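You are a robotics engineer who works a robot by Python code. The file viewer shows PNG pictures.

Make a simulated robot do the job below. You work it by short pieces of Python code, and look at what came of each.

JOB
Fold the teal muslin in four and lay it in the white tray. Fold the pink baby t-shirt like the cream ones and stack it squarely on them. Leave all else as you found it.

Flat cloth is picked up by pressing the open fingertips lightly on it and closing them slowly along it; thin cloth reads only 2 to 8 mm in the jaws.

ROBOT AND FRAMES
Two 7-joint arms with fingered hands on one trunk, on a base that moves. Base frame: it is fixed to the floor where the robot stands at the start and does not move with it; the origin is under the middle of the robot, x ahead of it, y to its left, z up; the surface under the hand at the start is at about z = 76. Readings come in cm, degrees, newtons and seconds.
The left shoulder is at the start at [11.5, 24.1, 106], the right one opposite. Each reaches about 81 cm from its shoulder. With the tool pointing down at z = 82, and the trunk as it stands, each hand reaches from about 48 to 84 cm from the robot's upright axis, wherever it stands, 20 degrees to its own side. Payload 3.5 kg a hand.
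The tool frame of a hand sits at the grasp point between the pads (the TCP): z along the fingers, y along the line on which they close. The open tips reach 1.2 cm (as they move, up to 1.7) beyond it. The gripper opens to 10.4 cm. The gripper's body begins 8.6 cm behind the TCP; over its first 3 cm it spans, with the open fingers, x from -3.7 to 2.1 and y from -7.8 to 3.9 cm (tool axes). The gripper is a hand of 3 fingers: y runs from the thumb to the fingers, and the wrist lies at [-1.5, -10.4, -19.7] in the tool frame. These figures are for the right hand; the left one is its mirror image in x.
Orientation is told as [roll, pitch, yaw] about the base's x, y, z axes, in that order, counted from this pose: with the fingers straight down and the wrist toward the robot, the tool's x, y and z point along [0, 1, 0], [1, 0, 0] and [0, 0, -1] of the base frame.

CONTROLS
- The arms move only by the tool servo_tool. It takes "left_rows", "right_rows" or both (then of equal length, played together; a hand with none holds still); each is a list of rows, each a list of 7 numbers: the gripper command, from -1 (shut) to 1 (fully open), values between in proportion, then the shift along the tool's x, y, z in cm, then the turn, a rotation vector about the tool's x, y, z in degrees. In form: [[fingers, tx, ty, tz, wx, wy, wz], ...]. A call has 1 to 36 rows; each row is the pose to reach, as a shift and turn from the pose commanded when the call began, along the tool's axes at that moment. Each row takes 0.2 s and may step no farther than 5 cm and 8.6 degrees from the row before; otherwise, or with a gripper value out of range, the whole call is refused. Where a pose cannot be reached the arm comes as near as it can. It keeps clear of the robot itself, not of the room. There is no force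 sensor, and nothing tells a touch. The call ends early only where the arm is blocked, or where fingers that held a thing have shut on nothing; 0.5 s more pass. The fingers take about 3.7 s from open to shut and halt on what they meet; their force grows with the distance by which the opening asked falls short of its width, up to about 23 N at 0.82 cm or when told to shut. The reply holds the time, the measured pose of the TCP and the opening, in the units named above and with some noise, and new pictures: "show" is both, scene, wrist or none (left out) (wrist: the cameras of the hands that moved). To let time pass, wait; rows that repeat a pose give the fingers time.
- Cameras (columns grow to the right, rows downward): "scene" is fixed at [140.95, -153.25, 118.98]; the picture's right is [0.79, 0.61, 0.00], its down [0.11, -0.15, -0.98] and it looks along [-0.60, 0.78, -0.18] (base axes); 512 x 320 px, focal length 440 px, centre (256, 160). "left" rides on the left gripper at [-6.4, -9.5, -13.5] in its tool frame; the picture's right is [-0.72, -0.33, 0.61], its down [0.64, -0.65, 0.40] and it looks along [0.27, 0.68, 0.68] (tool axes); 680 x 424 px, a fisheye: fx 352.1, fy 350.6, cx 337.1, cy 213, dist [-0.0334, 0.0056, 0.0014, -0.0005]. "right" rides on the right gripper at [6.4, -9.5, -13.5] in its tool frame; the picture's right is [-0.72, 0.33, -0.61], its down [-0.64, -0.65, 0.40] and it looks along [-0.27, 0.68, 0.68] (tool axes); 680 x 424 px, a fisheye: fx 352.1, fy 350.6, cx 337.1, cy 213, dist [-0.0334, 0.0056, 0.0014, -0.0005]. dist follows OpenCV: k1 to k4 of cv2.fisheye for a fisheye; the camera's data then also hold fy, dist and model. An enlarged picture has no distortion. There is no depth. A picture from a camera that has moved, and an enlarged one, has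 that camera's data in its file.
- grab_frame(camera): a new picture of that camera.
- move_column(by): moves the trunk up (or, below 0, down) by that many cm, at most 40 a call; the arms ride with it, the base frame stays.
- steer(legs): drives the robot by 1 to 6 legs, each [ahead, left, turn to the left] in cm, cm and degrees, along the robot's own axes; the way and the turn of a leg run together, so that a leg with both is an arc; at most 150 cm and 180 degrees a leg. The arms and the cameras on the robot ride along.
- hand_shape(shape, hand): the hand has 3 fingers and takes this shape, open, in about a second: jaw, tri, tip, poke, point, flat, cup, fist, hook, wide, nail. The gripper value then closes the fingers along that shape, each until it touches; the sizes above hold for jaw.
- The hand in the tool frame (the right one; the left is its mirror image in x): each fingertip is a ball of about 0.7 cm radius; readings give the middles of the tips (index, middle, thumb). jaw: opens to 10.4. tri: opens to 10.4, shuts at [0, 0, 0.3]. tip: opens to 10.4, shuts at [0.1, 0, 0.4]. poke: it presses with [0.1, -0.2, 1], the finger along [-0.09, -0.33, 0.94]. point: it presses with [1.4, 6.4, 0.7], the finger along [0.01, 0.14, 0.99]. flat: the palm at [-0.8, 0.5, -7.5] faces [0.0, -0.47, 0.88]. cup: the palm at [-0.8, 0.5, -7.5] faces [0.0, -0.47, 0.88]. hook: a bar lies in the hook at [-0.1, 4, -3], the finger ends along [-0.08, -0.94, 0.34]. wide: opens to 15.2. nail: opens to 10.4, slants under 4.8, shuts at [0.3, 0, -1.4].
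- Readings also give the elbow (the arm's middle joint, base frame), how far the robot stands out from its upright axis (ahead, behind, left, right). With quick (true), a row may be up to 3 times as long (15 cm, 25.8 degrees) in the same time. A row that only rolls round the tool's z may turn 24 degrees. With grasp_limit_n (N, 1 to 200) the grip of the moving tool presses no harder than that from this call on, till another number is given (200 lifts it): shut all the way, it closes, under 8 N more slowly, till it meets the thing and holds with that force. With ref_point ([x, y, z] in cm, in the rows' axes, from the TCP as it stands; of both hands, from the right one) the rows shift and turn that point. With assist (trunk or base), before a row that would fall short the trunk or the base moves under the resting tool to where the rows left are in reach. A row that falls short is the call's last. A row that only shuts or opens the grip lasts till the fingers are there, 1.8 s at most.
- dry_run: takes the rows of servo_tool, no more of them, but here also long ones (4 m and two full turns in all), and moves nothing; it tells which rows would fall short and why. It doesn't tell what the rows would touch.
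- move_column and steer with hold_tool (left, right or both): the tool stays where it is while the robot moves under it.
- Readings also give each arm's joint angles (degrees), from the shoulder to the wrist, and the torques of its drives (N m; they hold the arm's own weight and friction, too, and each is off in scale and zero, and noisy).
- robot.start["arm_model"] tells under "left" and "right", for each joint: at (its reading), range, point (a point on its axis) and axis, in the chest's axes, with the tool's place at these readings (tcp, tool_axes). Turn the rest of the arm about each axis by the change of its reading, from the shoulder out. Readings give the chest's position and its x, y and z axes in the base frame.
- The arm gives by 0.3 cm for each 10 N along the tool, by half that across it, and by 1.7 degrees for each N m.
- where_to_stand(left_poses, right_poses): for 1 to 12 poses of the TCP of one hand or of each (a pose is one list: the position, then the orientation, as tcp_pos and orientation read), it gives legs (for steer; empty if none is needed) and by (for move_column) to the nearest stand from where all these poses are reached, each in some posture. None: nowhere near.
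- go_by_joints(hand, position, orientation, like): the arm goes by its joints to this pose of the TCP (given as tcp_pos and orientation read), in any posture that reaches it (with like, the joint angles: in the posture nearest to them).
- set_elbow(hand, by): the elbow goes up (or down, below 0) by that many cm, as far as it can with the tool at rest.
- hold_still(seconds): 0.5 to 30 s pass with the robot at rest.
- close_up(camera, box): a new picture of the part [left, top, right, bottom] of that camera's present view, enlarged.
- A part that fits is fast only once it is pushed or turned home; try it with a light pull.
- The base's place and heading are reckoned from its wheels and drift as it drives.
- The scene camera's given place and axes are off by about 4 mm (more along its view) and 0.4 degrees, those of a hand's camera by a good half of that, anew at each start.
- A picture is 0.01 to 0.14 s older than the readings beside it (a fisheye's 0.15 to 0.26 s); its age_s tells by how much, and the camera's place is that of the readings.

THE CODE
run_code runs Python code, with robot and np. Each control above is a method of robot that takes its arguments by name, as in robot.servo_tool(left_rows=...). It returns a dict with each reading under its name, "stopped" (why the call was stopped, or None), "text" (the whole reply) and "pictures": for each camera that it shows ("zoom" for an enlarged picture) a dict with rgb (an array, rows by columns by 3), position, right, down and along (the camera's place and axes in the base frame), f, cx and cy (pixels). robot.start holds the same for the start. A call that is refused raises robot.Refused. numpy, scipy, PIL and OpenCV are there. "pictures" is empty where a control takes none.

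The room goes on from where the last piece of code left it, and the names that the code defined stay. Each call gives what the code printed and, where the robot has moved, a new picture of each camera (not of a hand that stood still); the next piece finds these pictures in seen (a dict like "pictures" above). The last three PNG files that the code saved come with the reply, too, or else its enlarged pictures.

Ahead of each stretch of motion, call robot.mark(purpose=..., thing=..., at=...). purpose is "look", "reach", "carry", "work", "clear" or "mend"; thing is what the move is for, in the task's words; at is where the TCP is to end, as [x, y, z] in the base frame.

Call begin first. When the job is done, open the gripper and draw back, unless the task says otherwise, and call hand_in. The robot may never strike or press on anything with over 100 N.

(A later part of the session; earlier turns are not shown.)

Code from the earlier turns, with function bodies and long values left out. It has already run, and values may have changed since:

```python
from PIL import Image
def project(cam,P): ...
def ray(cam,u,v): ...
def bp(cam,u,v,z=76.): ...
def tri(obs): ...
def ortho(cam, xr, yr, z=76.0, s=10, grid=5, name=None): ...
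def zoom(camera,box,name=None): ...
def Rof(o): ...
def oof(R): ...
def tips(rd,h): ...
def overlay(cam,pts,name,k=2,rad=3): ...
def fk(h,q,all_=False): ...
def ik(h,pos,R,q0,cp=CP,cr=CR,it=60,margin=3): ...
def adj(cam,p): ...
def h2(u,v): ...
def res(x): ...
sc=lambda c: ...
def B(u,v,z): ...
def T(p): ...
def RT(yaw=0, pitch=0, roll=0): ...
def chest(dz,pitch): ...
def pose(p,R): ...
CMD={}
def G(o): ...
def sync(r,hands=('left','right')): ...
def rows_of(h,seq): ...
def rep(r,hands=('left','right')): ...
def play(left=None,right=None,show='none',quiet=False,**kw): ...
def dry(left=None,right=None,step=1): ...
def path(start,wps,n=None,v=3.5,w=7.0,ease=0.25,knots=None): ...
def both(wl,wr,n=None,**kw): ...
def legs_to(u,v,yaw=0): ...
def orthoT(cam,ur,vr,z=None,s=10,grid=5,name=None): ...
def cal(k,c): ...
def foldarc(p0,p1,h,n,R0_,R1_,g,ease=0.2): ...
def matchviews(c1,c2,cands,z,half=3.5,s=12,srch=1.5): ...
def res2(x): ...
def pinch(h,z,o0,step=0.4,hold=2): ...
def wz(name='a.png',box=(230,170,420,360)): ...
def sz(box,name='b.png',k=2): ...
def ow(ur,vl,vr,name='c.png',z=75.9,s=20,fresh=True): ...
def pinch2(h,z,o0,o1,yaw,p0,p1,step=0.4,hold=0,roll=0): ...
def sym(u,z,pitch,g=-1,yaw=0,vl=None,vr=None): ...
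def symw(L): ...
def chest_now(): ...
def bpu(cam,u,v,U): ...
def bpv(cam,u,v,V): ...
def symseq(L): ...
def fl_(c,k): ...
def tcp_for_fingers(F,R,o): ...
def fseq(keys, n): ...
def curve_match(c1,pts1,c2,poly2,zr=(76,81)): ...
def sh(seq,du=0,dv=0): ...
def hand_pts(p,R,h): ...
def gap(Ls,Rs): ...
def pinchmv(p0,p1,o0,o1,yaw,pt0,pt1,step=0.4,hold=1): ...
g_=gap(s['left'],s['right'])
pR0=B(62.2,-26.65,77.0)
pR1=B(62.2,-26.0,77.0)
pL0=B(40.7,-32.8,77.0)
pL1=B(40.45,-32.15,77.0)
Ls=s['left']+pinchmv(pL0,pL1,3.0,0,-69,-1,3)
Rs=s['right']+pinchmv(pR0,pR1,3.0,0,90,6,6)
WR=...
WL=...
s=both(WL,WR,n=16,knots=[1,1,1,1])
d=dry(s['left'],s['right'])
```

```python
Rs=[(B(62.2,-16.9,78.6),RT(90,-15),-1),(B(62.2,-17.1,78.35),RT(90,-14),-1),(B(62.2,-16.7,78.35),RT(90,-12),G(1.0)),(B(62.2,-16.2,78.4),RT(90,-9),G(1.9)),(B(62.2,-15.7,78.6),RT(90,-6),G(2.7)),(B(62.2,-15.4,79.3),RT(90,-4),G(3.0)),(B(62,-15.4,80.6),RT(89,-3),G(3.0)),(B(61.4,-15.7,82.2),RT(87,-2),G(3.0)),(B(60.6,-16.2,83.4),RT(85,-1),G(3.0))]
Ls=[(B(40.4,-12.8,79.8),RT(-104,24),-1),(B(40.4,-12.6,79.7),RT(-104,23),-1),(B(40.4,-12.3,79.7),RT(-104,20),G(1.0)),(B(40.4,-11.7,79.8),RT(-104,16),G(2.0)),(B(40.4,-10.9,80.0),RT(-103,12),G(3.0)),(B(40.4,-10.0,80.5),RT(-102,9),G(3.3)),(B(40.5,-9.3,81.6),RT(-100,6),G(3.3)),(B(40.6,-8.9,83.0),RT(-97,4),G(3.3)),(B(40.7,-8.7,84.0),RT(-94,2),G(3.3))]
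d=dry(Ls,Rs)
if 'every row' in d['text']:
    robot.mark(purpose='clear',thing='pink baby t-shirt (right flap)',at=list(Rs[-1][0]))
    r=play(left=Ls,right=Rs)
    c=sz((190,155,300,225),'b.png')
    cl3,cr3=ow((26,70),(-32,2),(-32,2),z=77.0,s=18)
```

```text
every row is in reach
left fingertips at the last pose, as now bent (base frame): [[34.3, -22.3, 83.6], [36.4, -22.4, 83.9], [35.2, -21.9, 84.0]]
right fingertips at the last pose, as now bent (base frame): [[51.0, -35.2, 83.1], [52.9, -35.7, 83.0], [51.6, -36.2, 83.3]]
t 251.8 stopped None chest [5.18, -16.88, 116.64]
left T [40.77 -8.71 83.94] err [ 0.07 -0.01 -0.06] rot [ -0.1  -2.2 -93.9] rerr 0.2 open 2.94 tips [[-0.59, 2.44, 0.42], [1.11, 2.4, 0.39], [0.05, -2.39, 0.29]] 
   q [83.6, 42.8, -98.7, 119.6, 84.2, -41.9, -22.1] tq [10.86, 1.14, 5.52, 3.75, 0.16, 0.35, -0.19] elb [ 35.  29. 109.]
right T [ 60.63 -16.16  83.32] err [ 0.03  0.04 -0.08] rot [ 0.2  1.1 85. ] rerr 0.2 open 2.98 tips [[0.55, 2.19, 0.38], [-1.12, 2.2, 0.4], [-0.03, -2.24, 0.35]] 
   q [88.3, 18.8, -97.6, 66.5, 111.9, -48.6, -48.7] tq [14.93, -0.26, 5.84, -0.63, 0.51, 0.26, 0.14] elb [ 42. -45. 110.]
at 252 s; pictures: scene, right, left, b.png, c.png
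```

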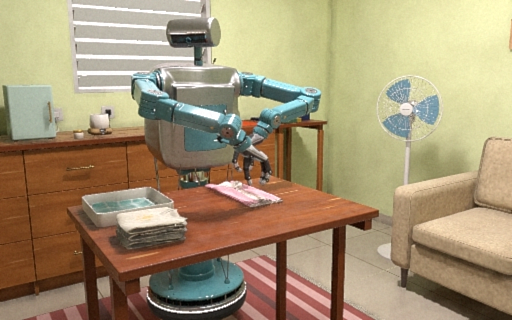

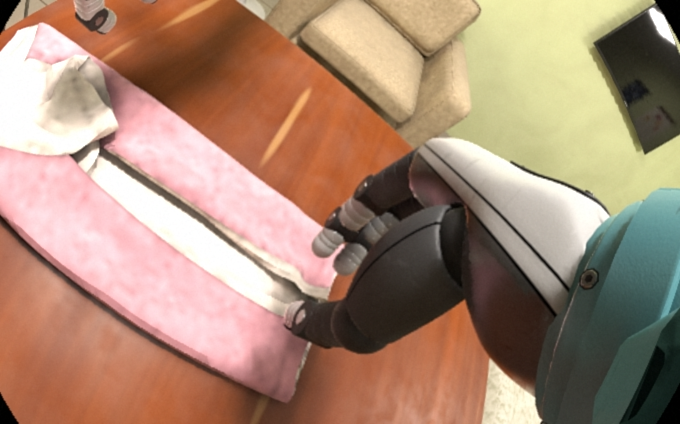

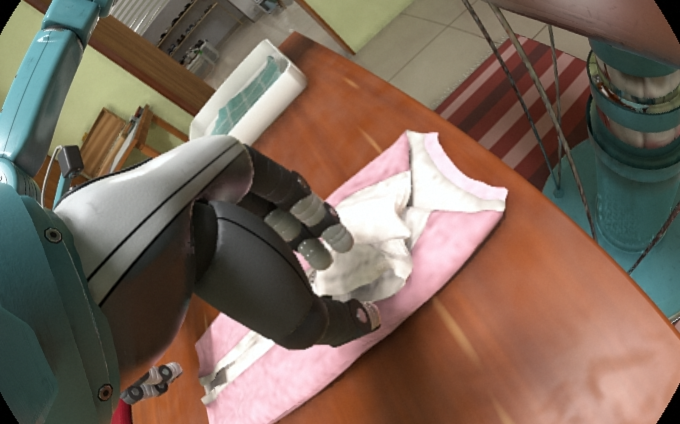

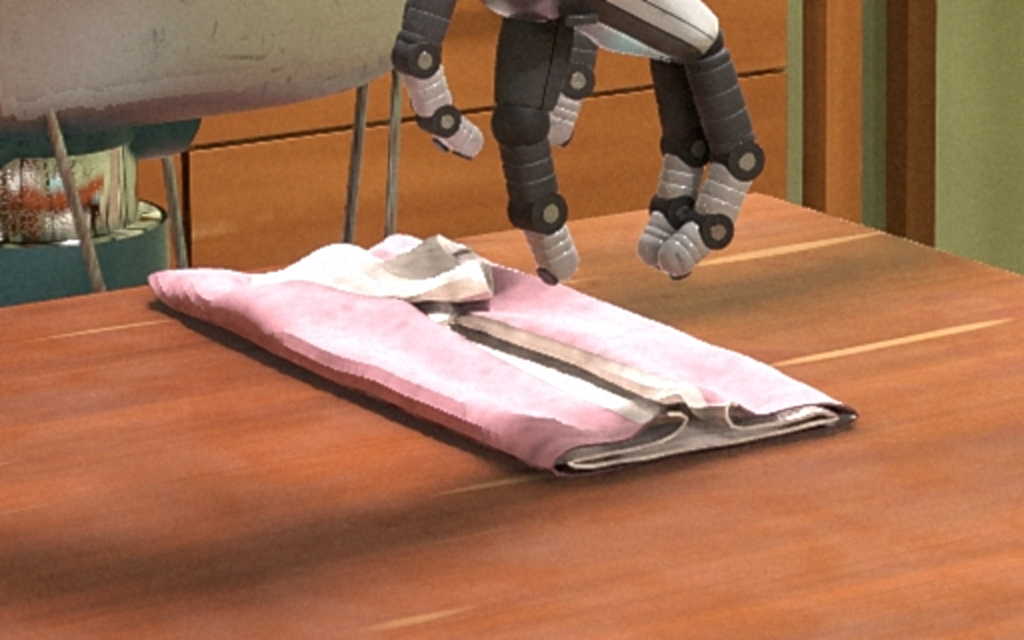

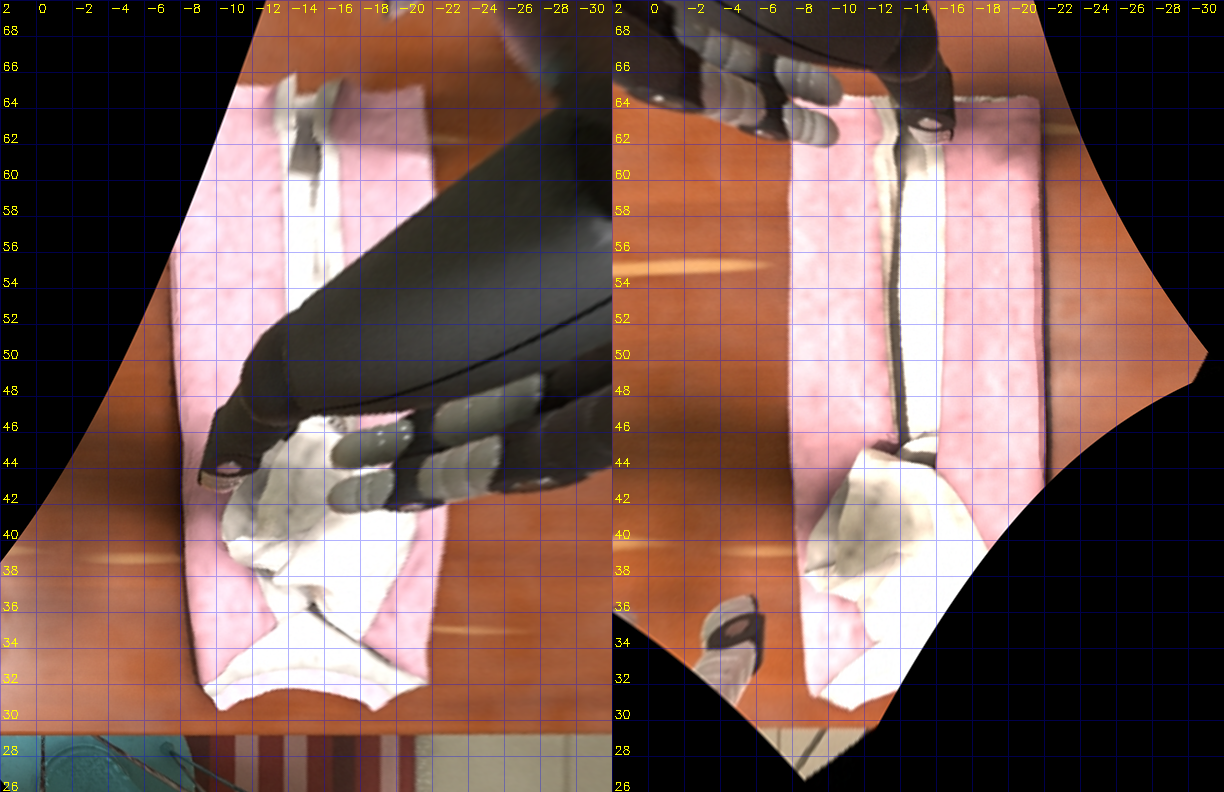

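```python
legs=legs_to(-5.3,-14.8); print(legs)
robot.mark(purpose='reach',thing='pink baby t-shirt (shoulders)',at=list(B(32,-10,77)))
r=robot.steer(legs=legs); sync(r); rep(r); print(T(np.r_[r['robot x, y, heading'][:2],0]),r['robot x, y, heading'])
cl4,cr4=ow((24,70),(-30,0),(-30,0),z=76.6,s=20)
c=sz((190,155,300,225),'b.png')
```

```text
[[-10.067903923252493, -0.6125028679572235, -0.40000000000000213]]
t 253.3 stopped None chest [-4.91, -14.1, 116.65]
left T [30.39 -9.67 83.99] err [0. 0. 0.] rot [  0.   -2.2 -94.3] rerr 0.0 open 2.94 tips [[-0.59, 2.44, 0.42], [1.11, 2.4, 0.39], [0.05, -2.39, 0.29]] 
   q [83.6, 42.8, -98.6, 119.6, 84.3, -41.9, -22.2] tq [10.46, 0.54, 5.17, 3.43, 0.08, 0.43, -0.13] elb [ 25.  28. 109.]
right T [ 50.18 -17.25  83.4 ] err [0. 0. 0.] rot [ 0.2  1.1 84.8] rerr 0.0 open 2.98 tips [[0.55, 2.19, 0.38], [-1.12, 2.2, 0.4], [-0.03, -2.24, 0.35]] 
   q [88.3, 18.8, -97.5, 66.5, 111.9, -48.8, -48.7] tq [15.35, -0.32, 5.35, -0.28, 0.38, 0.33, 0.18] elb [ 31. -46. 110.]
[ -5.53363546 -14.68246841   0.        ] [-10.18, -11.94, -19.9]
at 253 s; pictures: scene, right, left, c.png, b.png
```

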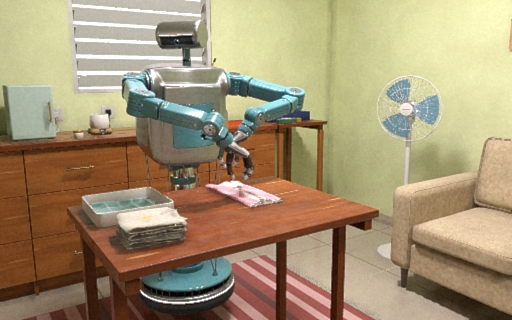

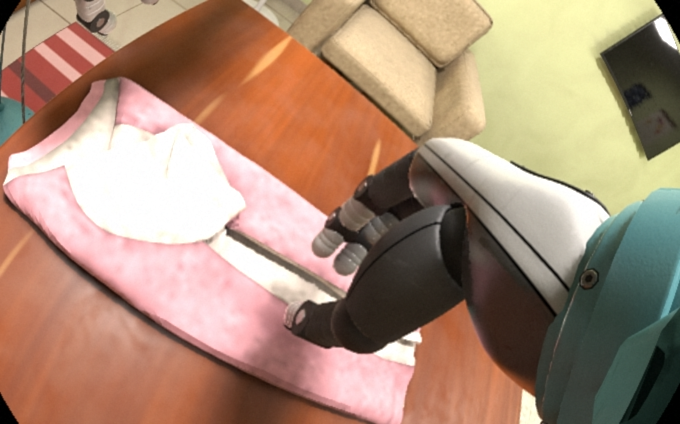

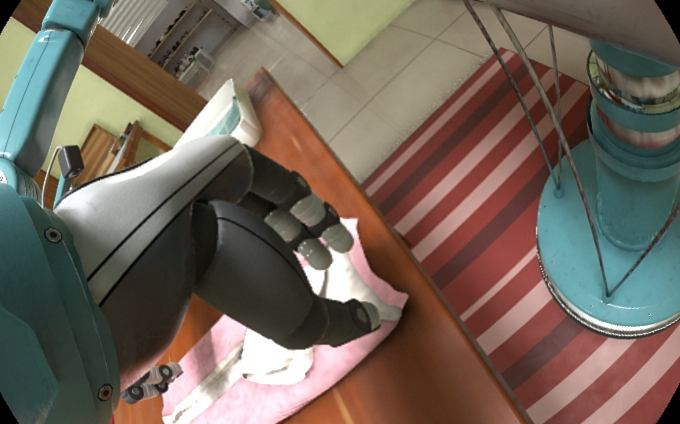

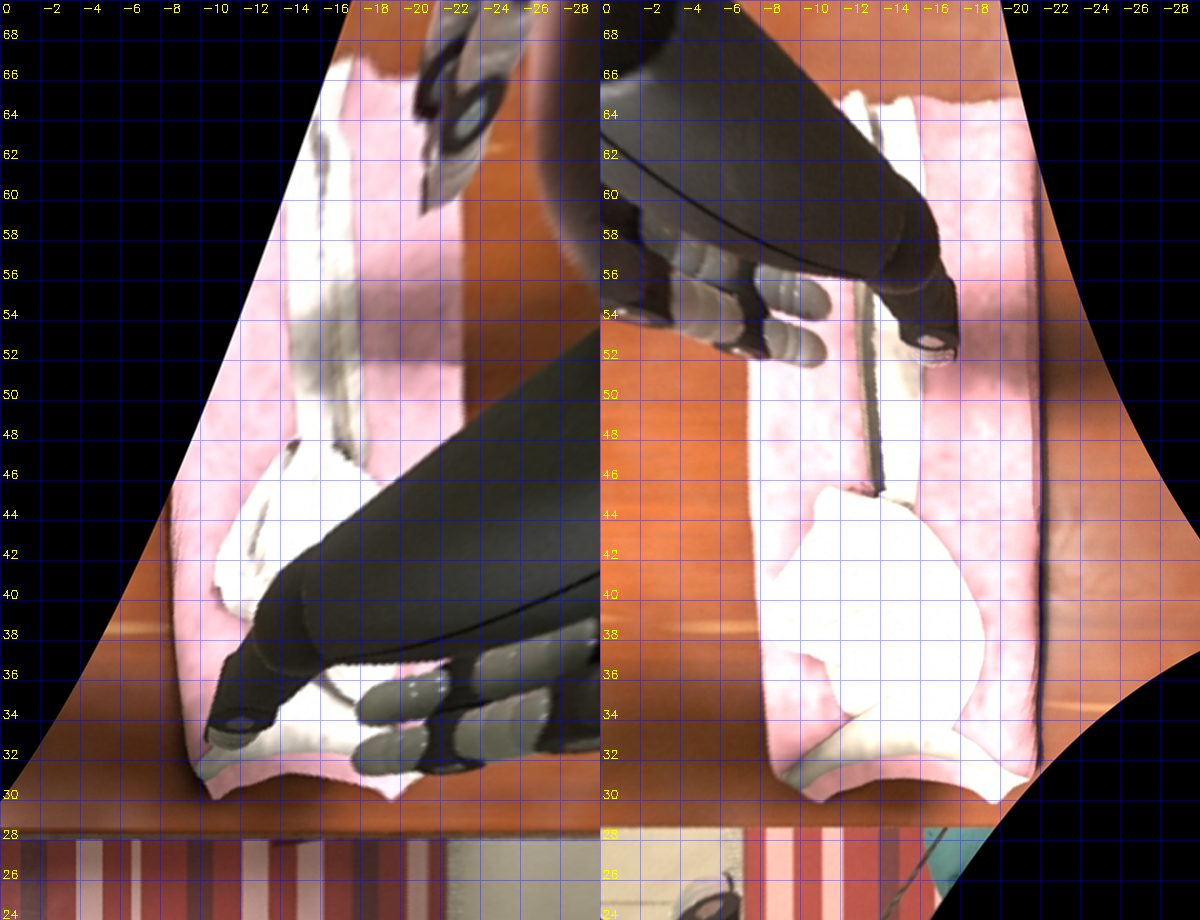

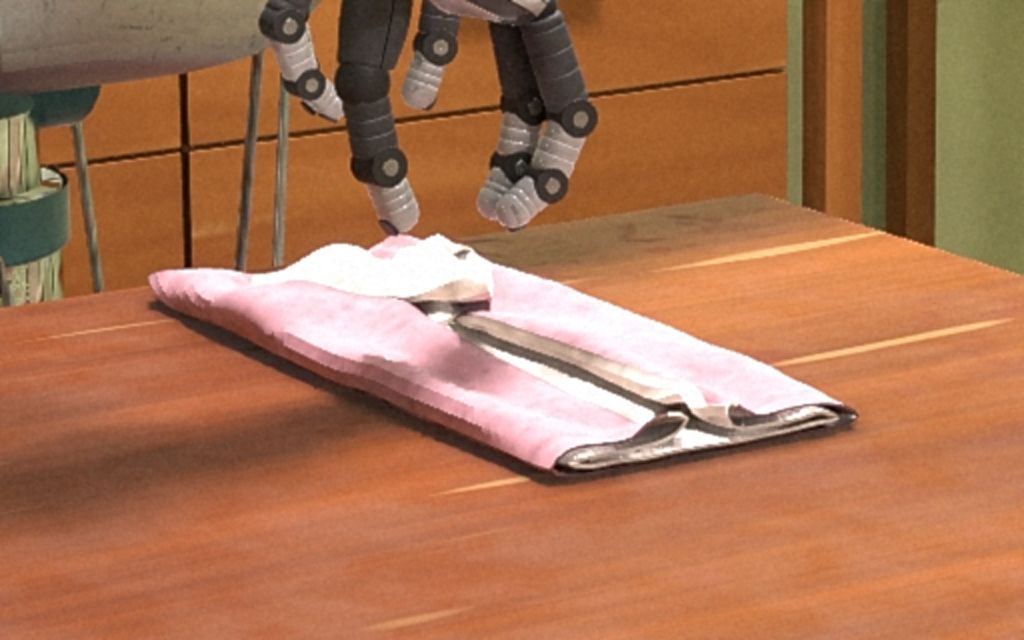

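```python
def sy(u,z,pitch,g,toe,roll,vl,vr): return ((B(u,vl,z),RT(-toe,pitch,-roll),g),(B(u,vr,z),RT(toe,pitch,roll),g))
def unz(lst): return [x[0] for x in lst],[x[1] for x in lst]
vl,vr=-9.95,-20.25
toe,ro=26,5
WL=[(B(31.2,-8.6,83.6),RT(-60,4,-3),G(3.0)),(B(31.7,vl+0.2,80.5),RT(-toe-4,7,-ro),G(3.0)),(B(31.75,vl,77.15),RT(-toe,8,-ro),G(3.0))]
WR=[(B(40,-22,84.6),RT(55,4,3),G(3.0)),(B(32.4,vr-0.3,81),RT(toe+4,7,ro),G(3.0)),(B(31.65,vr,77.15),RT(toe,8,ro),G(3.0))]
s=both(WL,WR,n=19,knots=[1,1,0.65])
print(gap(s['left'],s['right']))
dl=np.array([np.cos(np.radians(toe)),-np.sin(np.radians(toe)),0]); dr=dl*[1,-1,1]
pL0=WL[-1][0]; pL1=B(*(T(pL0)+0.6*dl)); pR0=WR[-1][0]; pR1=B(*(T(pR0)+0.6*dr))
def pm(p0,p1,o0,yaw,pt0,pt1,roll,step=0.4,hold=1):
    n=int(np.ceil(o0/step-1e-6)); out=[(p0+(p1-p0)*s_,RT(yaw,pt0+(pt1-pt0)*s_,roll),G(o0*(1-s_))) for s_ in np.arange(1,n+1)/n]
    return out+[out[-1]]*hold
PL=pm(pL0,pL1,3.0,-toe,8,8,-ro); PR=pm(pR0,pR1,3.0,toe,8,8,ro)
d=dry(s['left']+PL,s['right']+PR)
vl1,vr1=T(pL1)[1],T(pR1)[1]; print(vl1,vr1)
FL,FR=unz([sy(39.5,84.8,6,-1,18,10,vl1,vr1),sy(47.5,90.0,0,-1,10,15,vl1,vr1),sy(55.2,85,-8,-1,5,18,vl1+.2,vr1+.3),sy(61,80,-14,-1,3,20,vl1+.4,vr1+.6),sy(63,79.5,-14,-1,3,20,vl1+.4,vr1+.6)])
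d=dry([WL[0],WL[1],WL[2],PL[-1]]+FL,[WR[0],WR[1],WR[2],PR[-1]]+FR)
print(gap(FL,FR))
```

```text
[19.7 19.4 18.4 17.  15.5 14.2 13.4 12.9 12.2 11.2 10.2  9.6  9.5  9.4
  9.3  9.3  9.3  9.4  9.4]
every row is in reach
left fingertips at the last pose, as now bent (base frame): [[28.2, -22.7, 77.1], [29.4, -21.6, 77.0], [25.4, -18.8, 76.5]]
right fingertips at the last pose, as now bent (base frame): [[25.7, -28.8, 77.1], [25.9, -30.5, 76.9], [21.3, -29.9, 76.5]]
-10.213022688073448 -19.986977311926555
left hand would fall short: row 9 (row 9: the arm is stretched; short by 0.8 cm and 0.0 degrees; the last pose is in reach with the trunk moved by -10.0 cm; with assist the robot looks for a place from which the rows are in reach)
right hand would fall short: row 9 (row 9: the arm is stretched; short by 0.8 cm and 0.0 degrees; the last pose is in reach with the trunk moved by -10.0 cm; with assist the robot looks for a place from which the rows are in reach)
left fingertips at the last pose, as now bent (base frame): [[57.8, -32.1, 78.7], [58.3, -30.6, 78.1], [53.8, -29.7, 79.7]]
right fingertips at the last pose, as now bent (base frame): [[54.9, -39.5, 78.8], [54.3, -41.0, 78.2], [50.6, -38.8, 79.8]]
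[9.  7.8 7.1 7.4 7.4]
at 253 s; pictures: scene
```

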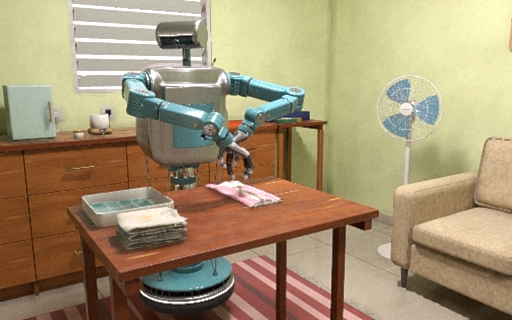

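```python
pL1=pL1-[0,0,0.07]; pR1=pR1-[0,0,0.07]
PL=pm(pL0,pL1,3.0,-toe,8,9,-ro); PR=pm(pR0,pR1,3.0,toe,8,9,ro)
robot.mark(purpose='reach',thing='pink baby t-shirt (shoulders)',at=list(pL0))
r=play(left=s['left']+PL,right=s['right']+PR)
a,b=wz('a.png',(200,150,440,390))
c=sz((190,155,300,225),'b.png')
```

```text
t 259.3 stopped None chest [-4.92, -14.1, 116.62]
left T [ 32.26 -10.25  77.19] err [-0.03 -0.04  0.11] rot [ -5.   -8.9 -26.2] rerr 0.2 open 0.31 tips [[-0.75, 0.6, 0.31], [1.15, 0.4, 0.13], [-0.03, 0.27, -0.09]] 
   q [47.4, 39.5, -85.2, 127.3, 1.2, -65.4, 69.5] tq [6.89, 1.83, 3.05, 5.05, -0.28, -0.25, -0.13] elb [18. 26. 97.]
right T [ 32.17 -20.02  77.15] err [-0.02 -0.03  0.07] rot [ 4.8 -8.9 26.3] rerr 0.3 open 0.43 tips [[0.79, 0.65, 0.34], [-1.07, 0.37, 0.02], [-0.05, 0.3, -0.24]] 
   q [60.9, 40.0, -100.3, 127.9, 0.1, -65.1, 82.1] tq [7.69, 1.39, 3.57, 2.05, -0.01, -0.05, 0.17] elb [ 21. -56. 100.]
at 260 s; pictures: scene, right, left, a.png, b.png
```

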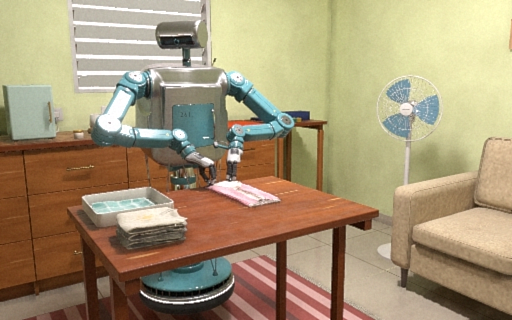

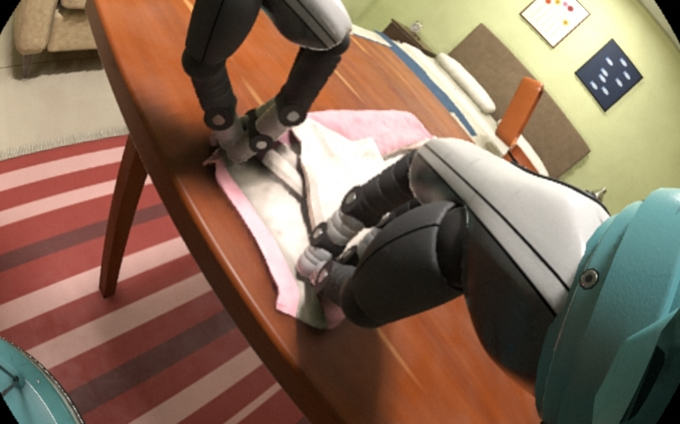

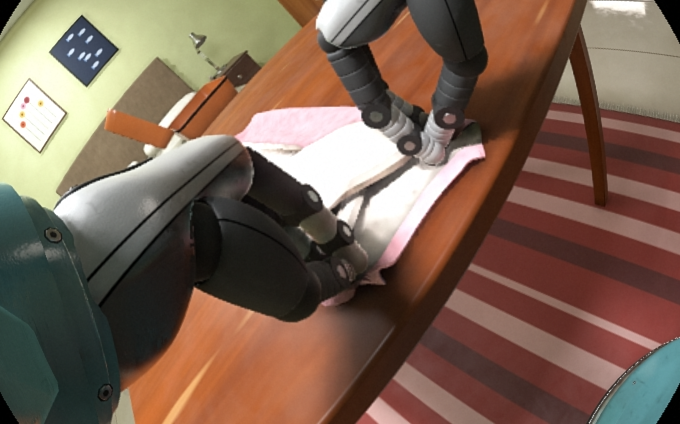

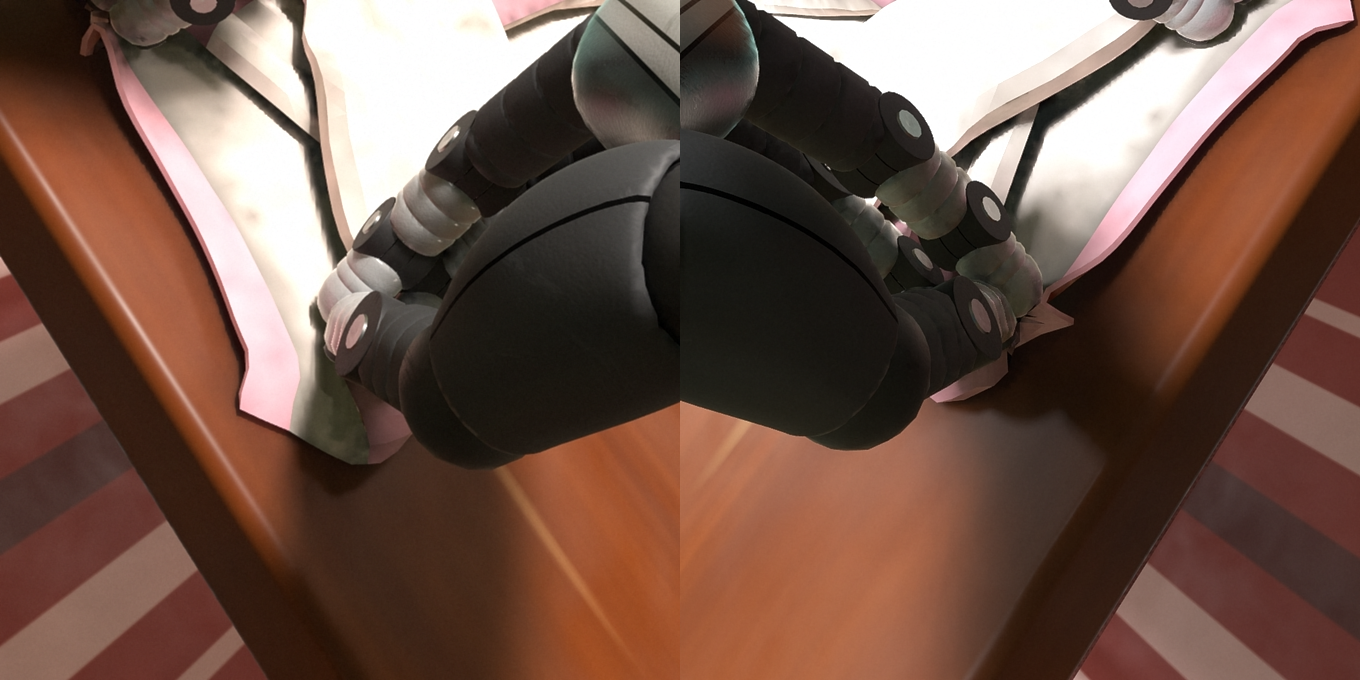

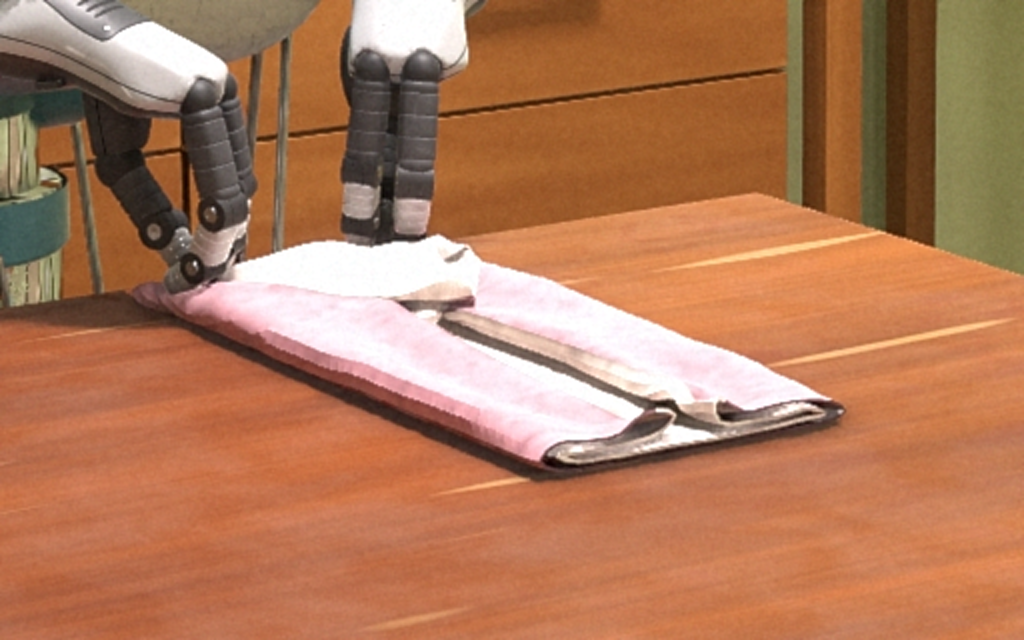

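```python
a=zoom('right',[185,90,305,210]); b=zoom('left',[380,85,500,205])
Image.fromarray(np.hstack([a['rgb'],b['rgb']])).save('a.png')
a2=zoom('right',[260,230,370,340]); b2=zoom('left',[300,215,410,325])
Image.fromarray(np.hstack([a2['rgb'],b2['rgb']])).save('b.png')
c=sz((198,172,246,202),'c.png')
```

```text
at 260 s; pictures: a.png, b.png, c.png
```

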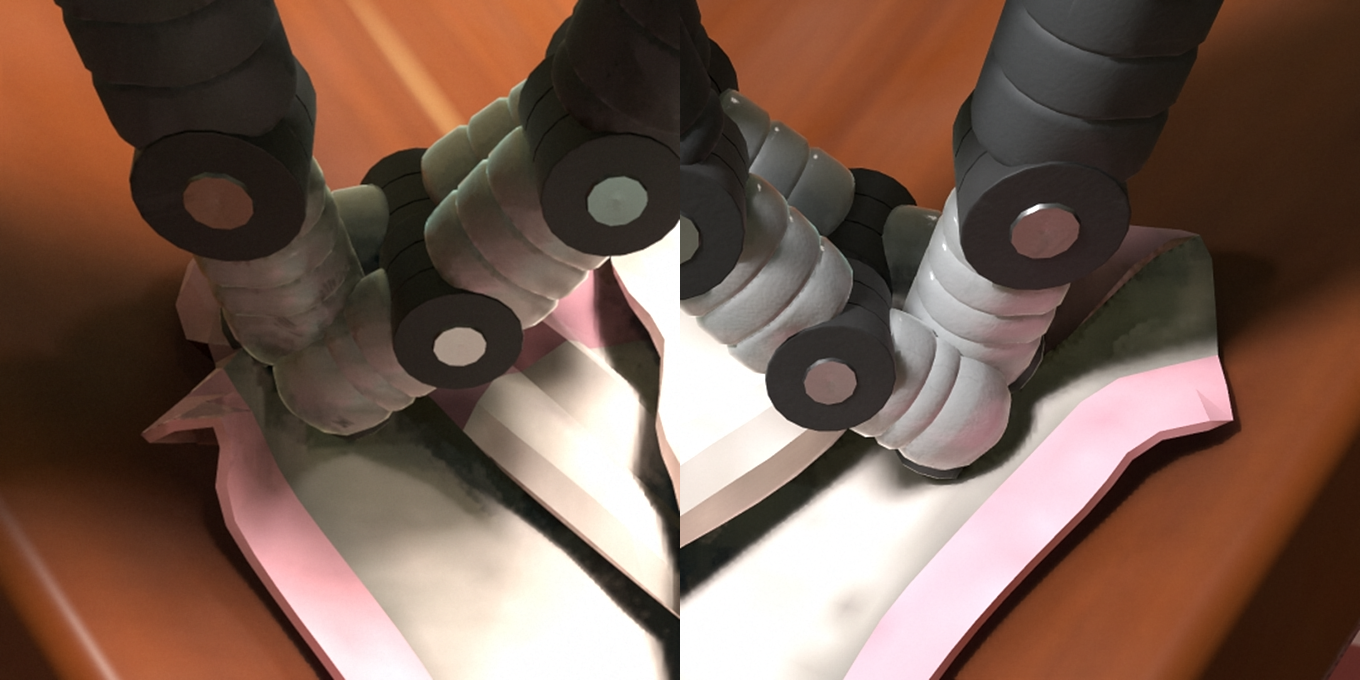

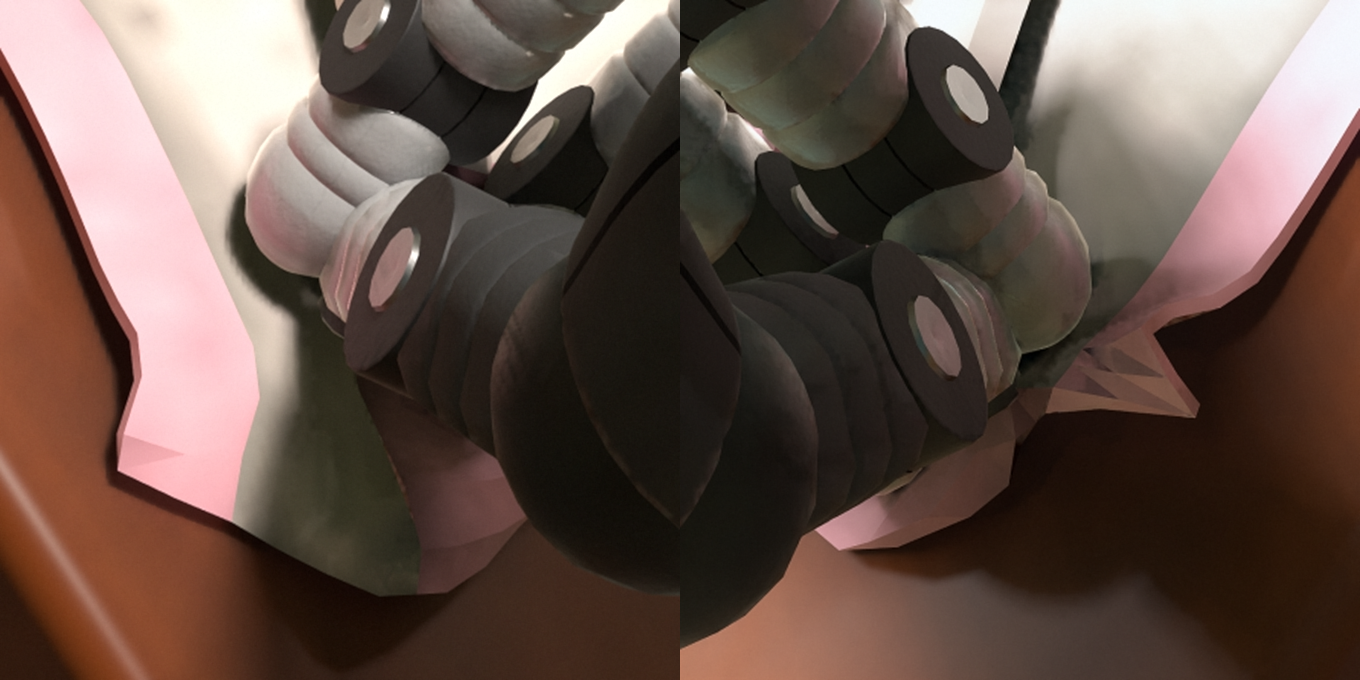

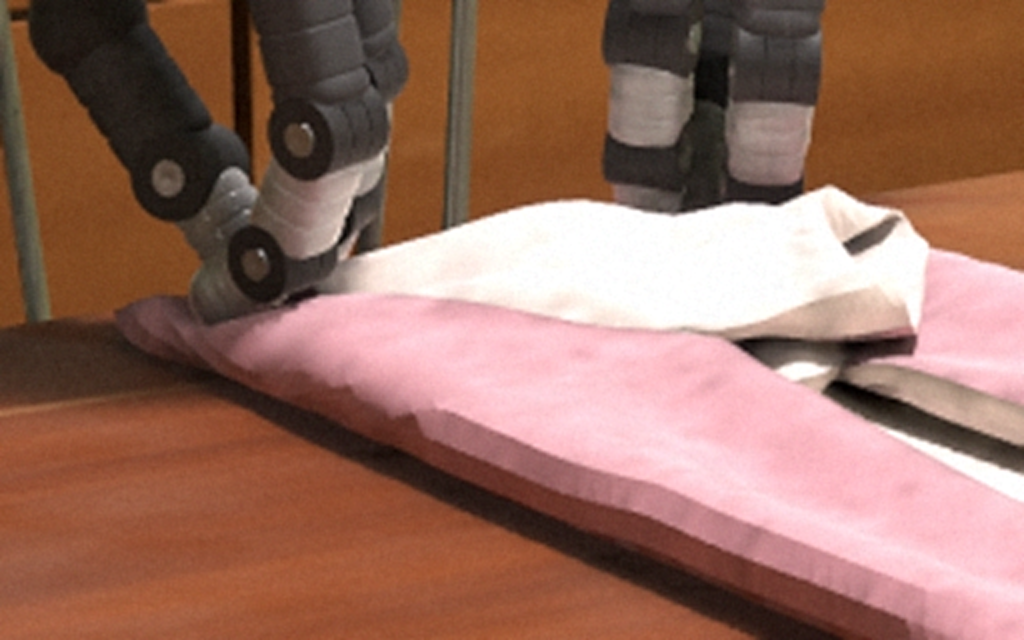

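```python
pl=CMD['left'][0]; pr=CMD['right'][0]
L0=[(pl+[0,0,0.5],CMD['left'][1],G(0.5)),(pl+[0,0,1.4],CMD['left'][1],G(1.2))]
R0_=[(pr+[0,0,0.5],CMD['right'][1],G(0.5)),(pr+[0,0,1.4],CMD['right'][1],G(1.2))]
vl,vr=-9.7,-20.2
WL,WR=unz([sy(36,82.5,7,G(2.4),24,6,-9.9,-20.3),sy(48,85,2,G(3.2),21,7,vl,vr),sy(58,83.8,-4,G(3.2),20,7,vl,vr),sy(61.6,81.5,-6,G(3.2),20,7,vl,vr)])
kn=[0.8,1.3,1.1,0.7]
Ls=L0+path(L0[-1],WL,n=13,knots=kn); Rs=R0_+path(R0_[-1],WR,n=13,knots=kn)
print(gap(Ls,Rs))
tl,tr=unz([sy(62.2,77.0,-7,G(3.2),20,7,vl,vr),sy(61.2,77.0,-7,-1,20,7,vl+.3,vr-.3),sy(54,84.5,-2,-1,18,8,vl,vr),sy(46.5,90.5,4,-1,17,9,vl,vr),sy(39,85.5,10,-1,16,10,vl,vr),sy(31,80,12,-1,16,10,vl,vr)])
d=dry(Ls+tl,Rs+tr); print(gap(tl,tr))
```

```text
[8.9 8.9 9.  9.2 9.5 9.8 9.9 9.3 8.8 8.3 7.8 7.4 7.2 7.1 7.1]
every row is in reach
left fingertips at the last pose, as now bent (base frame): [[25.6, -20.6, 80.0], [26.8, -19.1, 79.8], [26.2, -19.8, 80.3]]
right fingertips at the last pose, as now bent (base frame): [[23.0, -28.6, 80.0], [22.6, -30.6, 79.8], [22.7, -29.6, 80.3]]
[6.9 7.5 7.6 8.6 9.4 9.7]
at 260 s; pictures: scene
```

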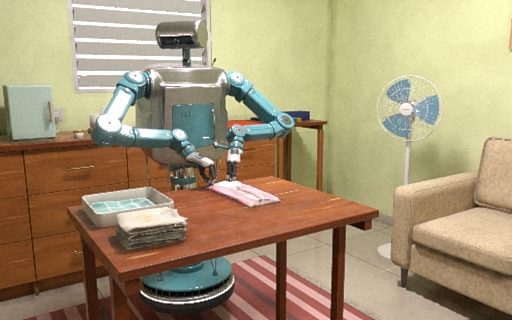

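```python
robot.mark(purpose='mend',thing='pink baby t-shirt (take the hem instead of the shoulders)',at=list(WL[-1][0]))
r=play(left=Ls,right=Rs)
c=sz((190,155,300,225),'b.png')
cl5,cr5=ow((50,70),(-26,-4),(-26,-4),z=76.5,s=30)
a=zoom('right',[130,170,380,420]); b=zoom('left',[294,170,544,420])
Image.fromarray(np.hstack([a['rgb'],b['rgb']])).save('a.png')
```

```text
t 263.5 stopped None chest [-4.9, -14.11, 116.62]
left T [61.56 -9.71 81.44] err [-0.04 -0.01 -0.06] rot [ -7.2   6.2 -20.2] rerr 0.3 open 3.25 tips [[-0.67, 2.25, 0.44], [1.11, 2.33, 0.39], [0.01, -2.38, 0.29]] 
   q [77.8, 5.9, -71.4, 41.0, 62.9, -52.5, 15.7] tq [16.48, -0.85, 3.52, 4.22, -0.04, 0.28, -0.1] elb [ 31.  10. 106.]
right T [ 61.57 -20.14  81.47] err [-0.03  0.06 -0.03] rot [ 7.1  5.7 19.8] rerr 0.4 open 3.07 tips [[0.67, 2.25, 0.46], [-1.06, 2.3, 0.4], [-0.06, -2.35, 0.33]] 
   q [82.7, 8.1, -86.6, 43.0, 74.2, -47.0, 20.4] tq [16.36, 0.27, 4.08, 0.47, 0.0, 0.61, 0.23] elb [ 31. -40. 108.]
at 263 s; pictures: scene, right, left, b.png, c.png, a.png
```

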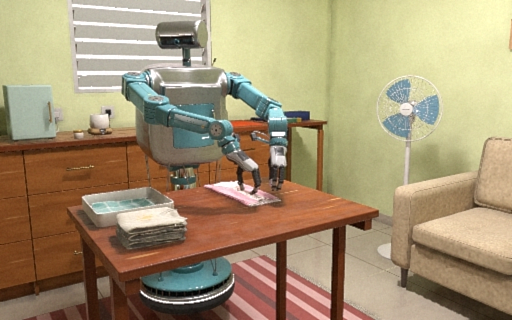

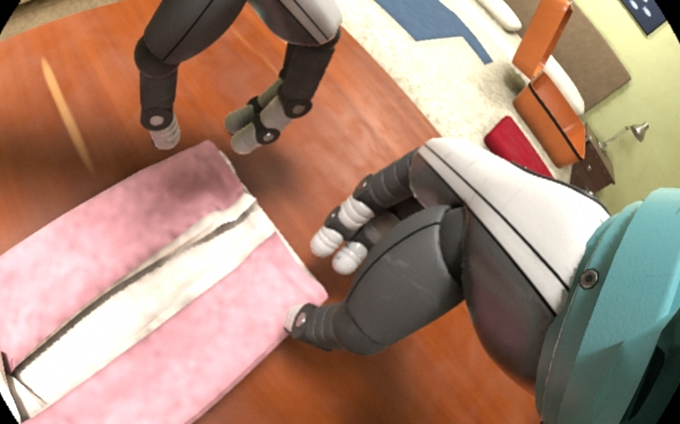

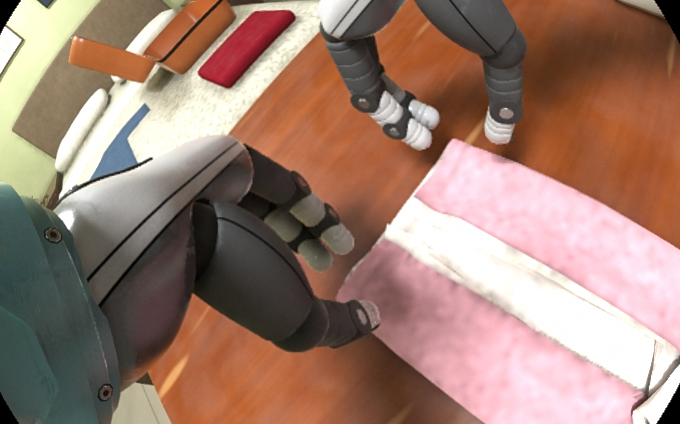

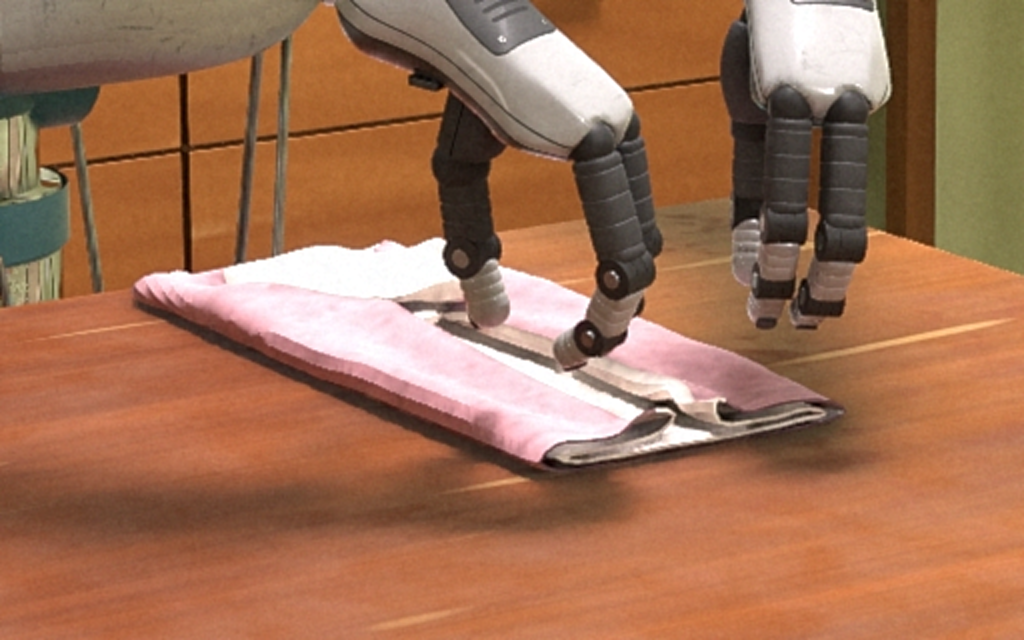

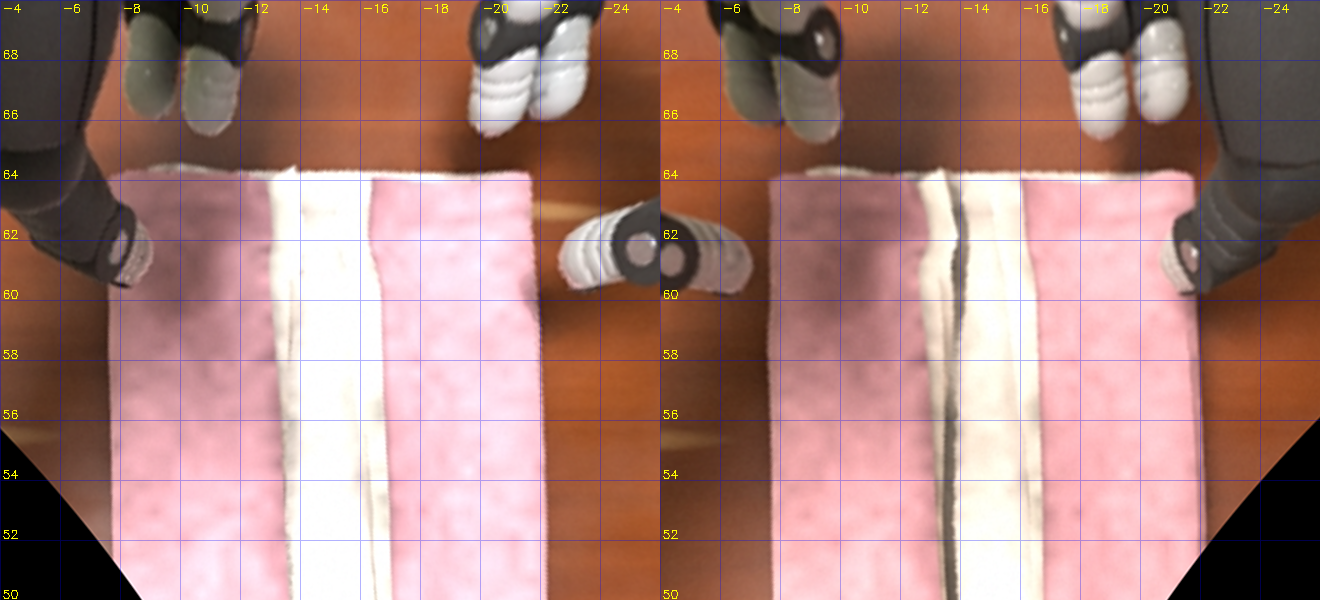

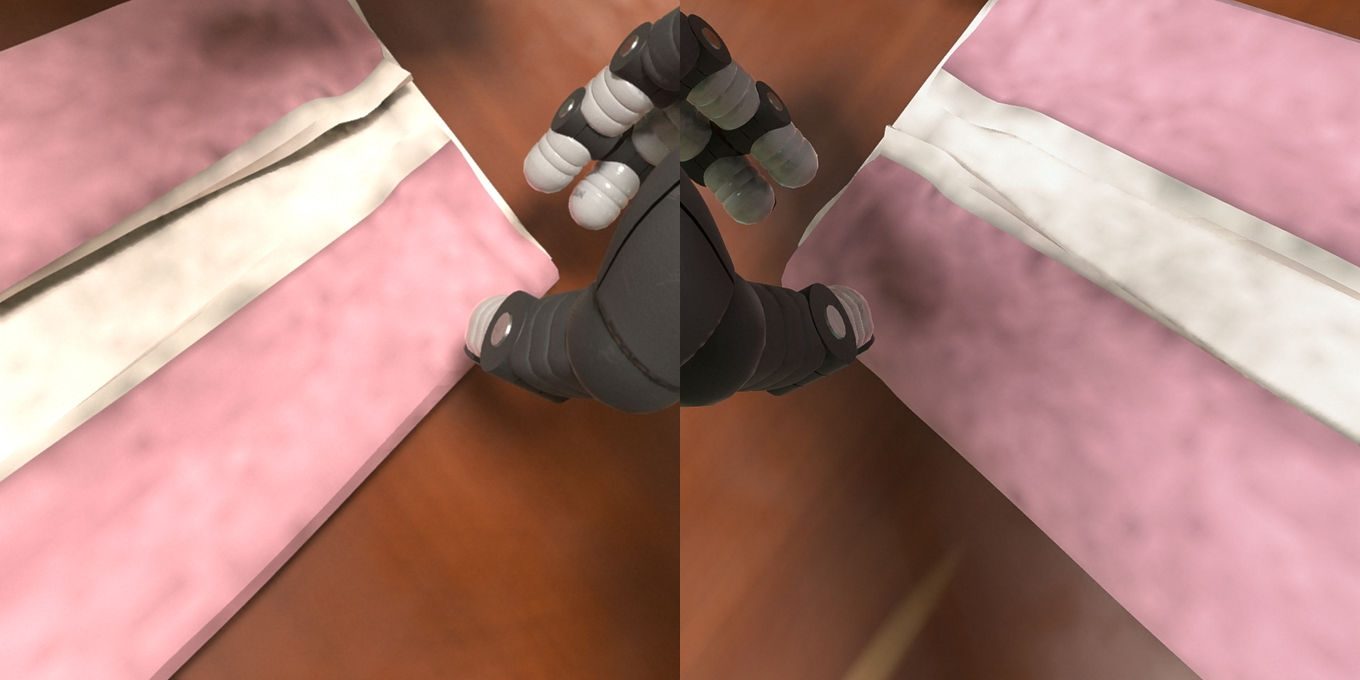

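```python
toe,ro=20,8; vl,vr=-9.75,-19.65
A=sy(63.2,77.03,-5,G(3.4),toe,ro,vl,vr); Am=sy(62.9,79.0,-5,G(3.4),toe,ro,vl,vr)
s=both([Am[0],A[0]],[Am[1],A[1]],n=6,knots=[1.2,1])
pL1=B(62.2,vl+0.35,76.97); pR1=B(62.2,vr-0.35,76.97)
PL=pm(A[0][0],pL1,3.4,-toe,-5,-7,-ro); PR=pm(A[1][0],pR1,3.4,toe,-5,-7,ro)
print(gap(s['left']+PL,s['right']+PR))
d=dry(s['left']+PL,s['right']+PR)
if 'every row' in d['text']:
    robot.mark(purpose='reach',thing='pink baby t-shirt (hem)',at=list(pL1))
    r=play(left=s['left']+PL,right=s['right']+PR)
    a=zoom('right',[170,60,330,220]); b=zoom('left',[350,60,510,220])
    Image.fromarray(np.hstack([a['rgb'],b['rgb']])).save('a.png')
    c=sz((230,175,294,215),'b.png')
```

```text
[7.1 7.  7.1 7.1 7.1 7.1 7.2 7.2 7.3 7.3 7.3 7.4 7.4 7.4 7.5 7.5]
left hand would fall short: row 5, 6, 7, 8, 9, 10, 11 (row 5: the arm is stretched; short by 0.9 cm and 0.0 degrees; another posture of the arm reaches the last pose; with assist the robot looks for a place from which the rows are in reach)
right hand would fall short: row 5, 6, 7, 8, 9, 10, 11 (row 5: the arm is stretched; short by 0.9 cm and 0.0 degrees; another posture of the arm reaches the last pose; with assist the robot looks for a place from which the rows are in reach)
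left fingertips at the last pose, as now bent (base frame): [[56.7, -31.9, 76.3], [57.7, -30.5, 76.1], [53.5, -28.4, 76.9]]
right fingertips at the last pose, as now bent (base frame): [[54.0, -39.2, 76.4], [54.0, -40.9, 76.1], [49.4, -40.0, 76.9]]
at 263 s; pictures: scene
```

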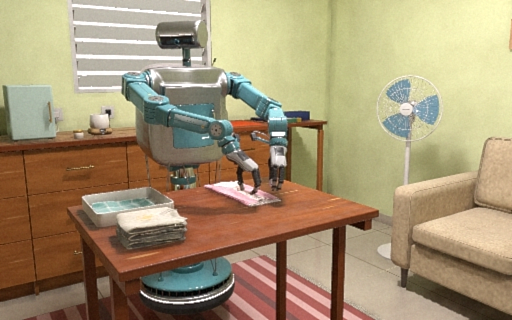

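```python
robot.mark(purpose='reach',thing='pink baby t-shirt (hem)',at=list(pL1))
r=robot.move_column(by=-3.5,hold_tool='both'); sync(r); rep(r)
s=both([Am[0],A[0]],[Am[1],A[1]],n=6,knots=[1.2,1])
d=dry(s['left']+PL,s['right']+PR)
if 'every row' in d['text']:
    r=play(left=s['left']+PL,right=s['right']+PR)
    a=zoom('right',[170,60,330,220]); b=zoom('left',[350,60,510,220])
    Image.fromarray(np.hstack([a['rgb'],b['rgb']])).save('a.png')
    c=sz((230,175,294,215),'b.png')
```

```text
t 264.8 stopped None chest [-3.78, -14.51, 113.2]
left T [61.59 -9.67 81.5 ] err [0. 0. 0.] rot [ -7.1   6.2 -20.1] rerr 0.0 open 3.25 tips [[-0.67, 2.25, 0.44], [1.11, 2.33, 0.39], [0.01, -2.38, 0.29]] 
   q [81.8, 11.3, -72.7, 53.2, 62.0, -57.7, 23.3] tq [15.83, -0.98, 4.47, 3.99, -0.09, 0.43, -0.17] elb [ 32.  12. 104.]
right T [ 61.64 -20.18  81.53] err [0. 0. 0.] rot [ 7.1  5.7 19.8] rerr 0.0 open 3.07 tips [[0.67, 2.25, 0.46], [-1.06, 2.3, 0.4], [-0.06, -2.35, 0.33]] 
   q [88.6, 13.3, -88.5, 54.7, 72.8, -50.6, 28.3] tq [16.02, -0.53, 5.26, -0.19, 0.02, 0.66, 0.14] elb [ 33. -43. 106.]
every row is in reach
left fingertips at the last pose, as now bent (base frame): [[56.7, -31.9, 76.3], [57.8, -30.6, 76.1], [53.5, -28.4, 76.9]]
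right fingertips at the last pose, as now bent (base frame): [[54.0, -39.2, 76.3], [53.9, -40.9, 76.1], [49.3, -40.0, 76.9]]
t 268.5 stopped None chest [-3.86, -14.46, 113.2]
left T [62.2  -9.51 77.17] err [-0.   -0.11  0.2 ] rot [ -8.2   6.5 -20.1] rerr 0.5 open 0.65 tips [[-0.58, 0.97, 0.29], [1.16, 0.46, 0.12], [-0.11, -0.23, 0.05]] 
   q [78.5, 6.8, -71.2, 42.0, 63.3, -52.0, 15.9] tq [13.33, 0.1, 2.53, 3.71, -0.36, -0.22, -0.26] elb [ 32.  10. 102.]
right T [ 62.18 -20.    77.17] err [-0.02  0.    0.2 ] rot [ 8.1  6.9 20.3] rerr 0.3 open 0.62 tips [[0.51, 0.96, 0.39], [-1.06, 0.59, 0.16], [0.03, -0.37, 0.11]] 
   q [83.7, 7.4, -85.9, 41.3, 75.8, -47.3, 18.2] tq [13.65, 0.61, 2.59, -0.24, -0.17, -0.09, 0.1] elb [ 32. -40. 104.]
at 269 s; pictures: scene, right, left, a.png, b.png
```

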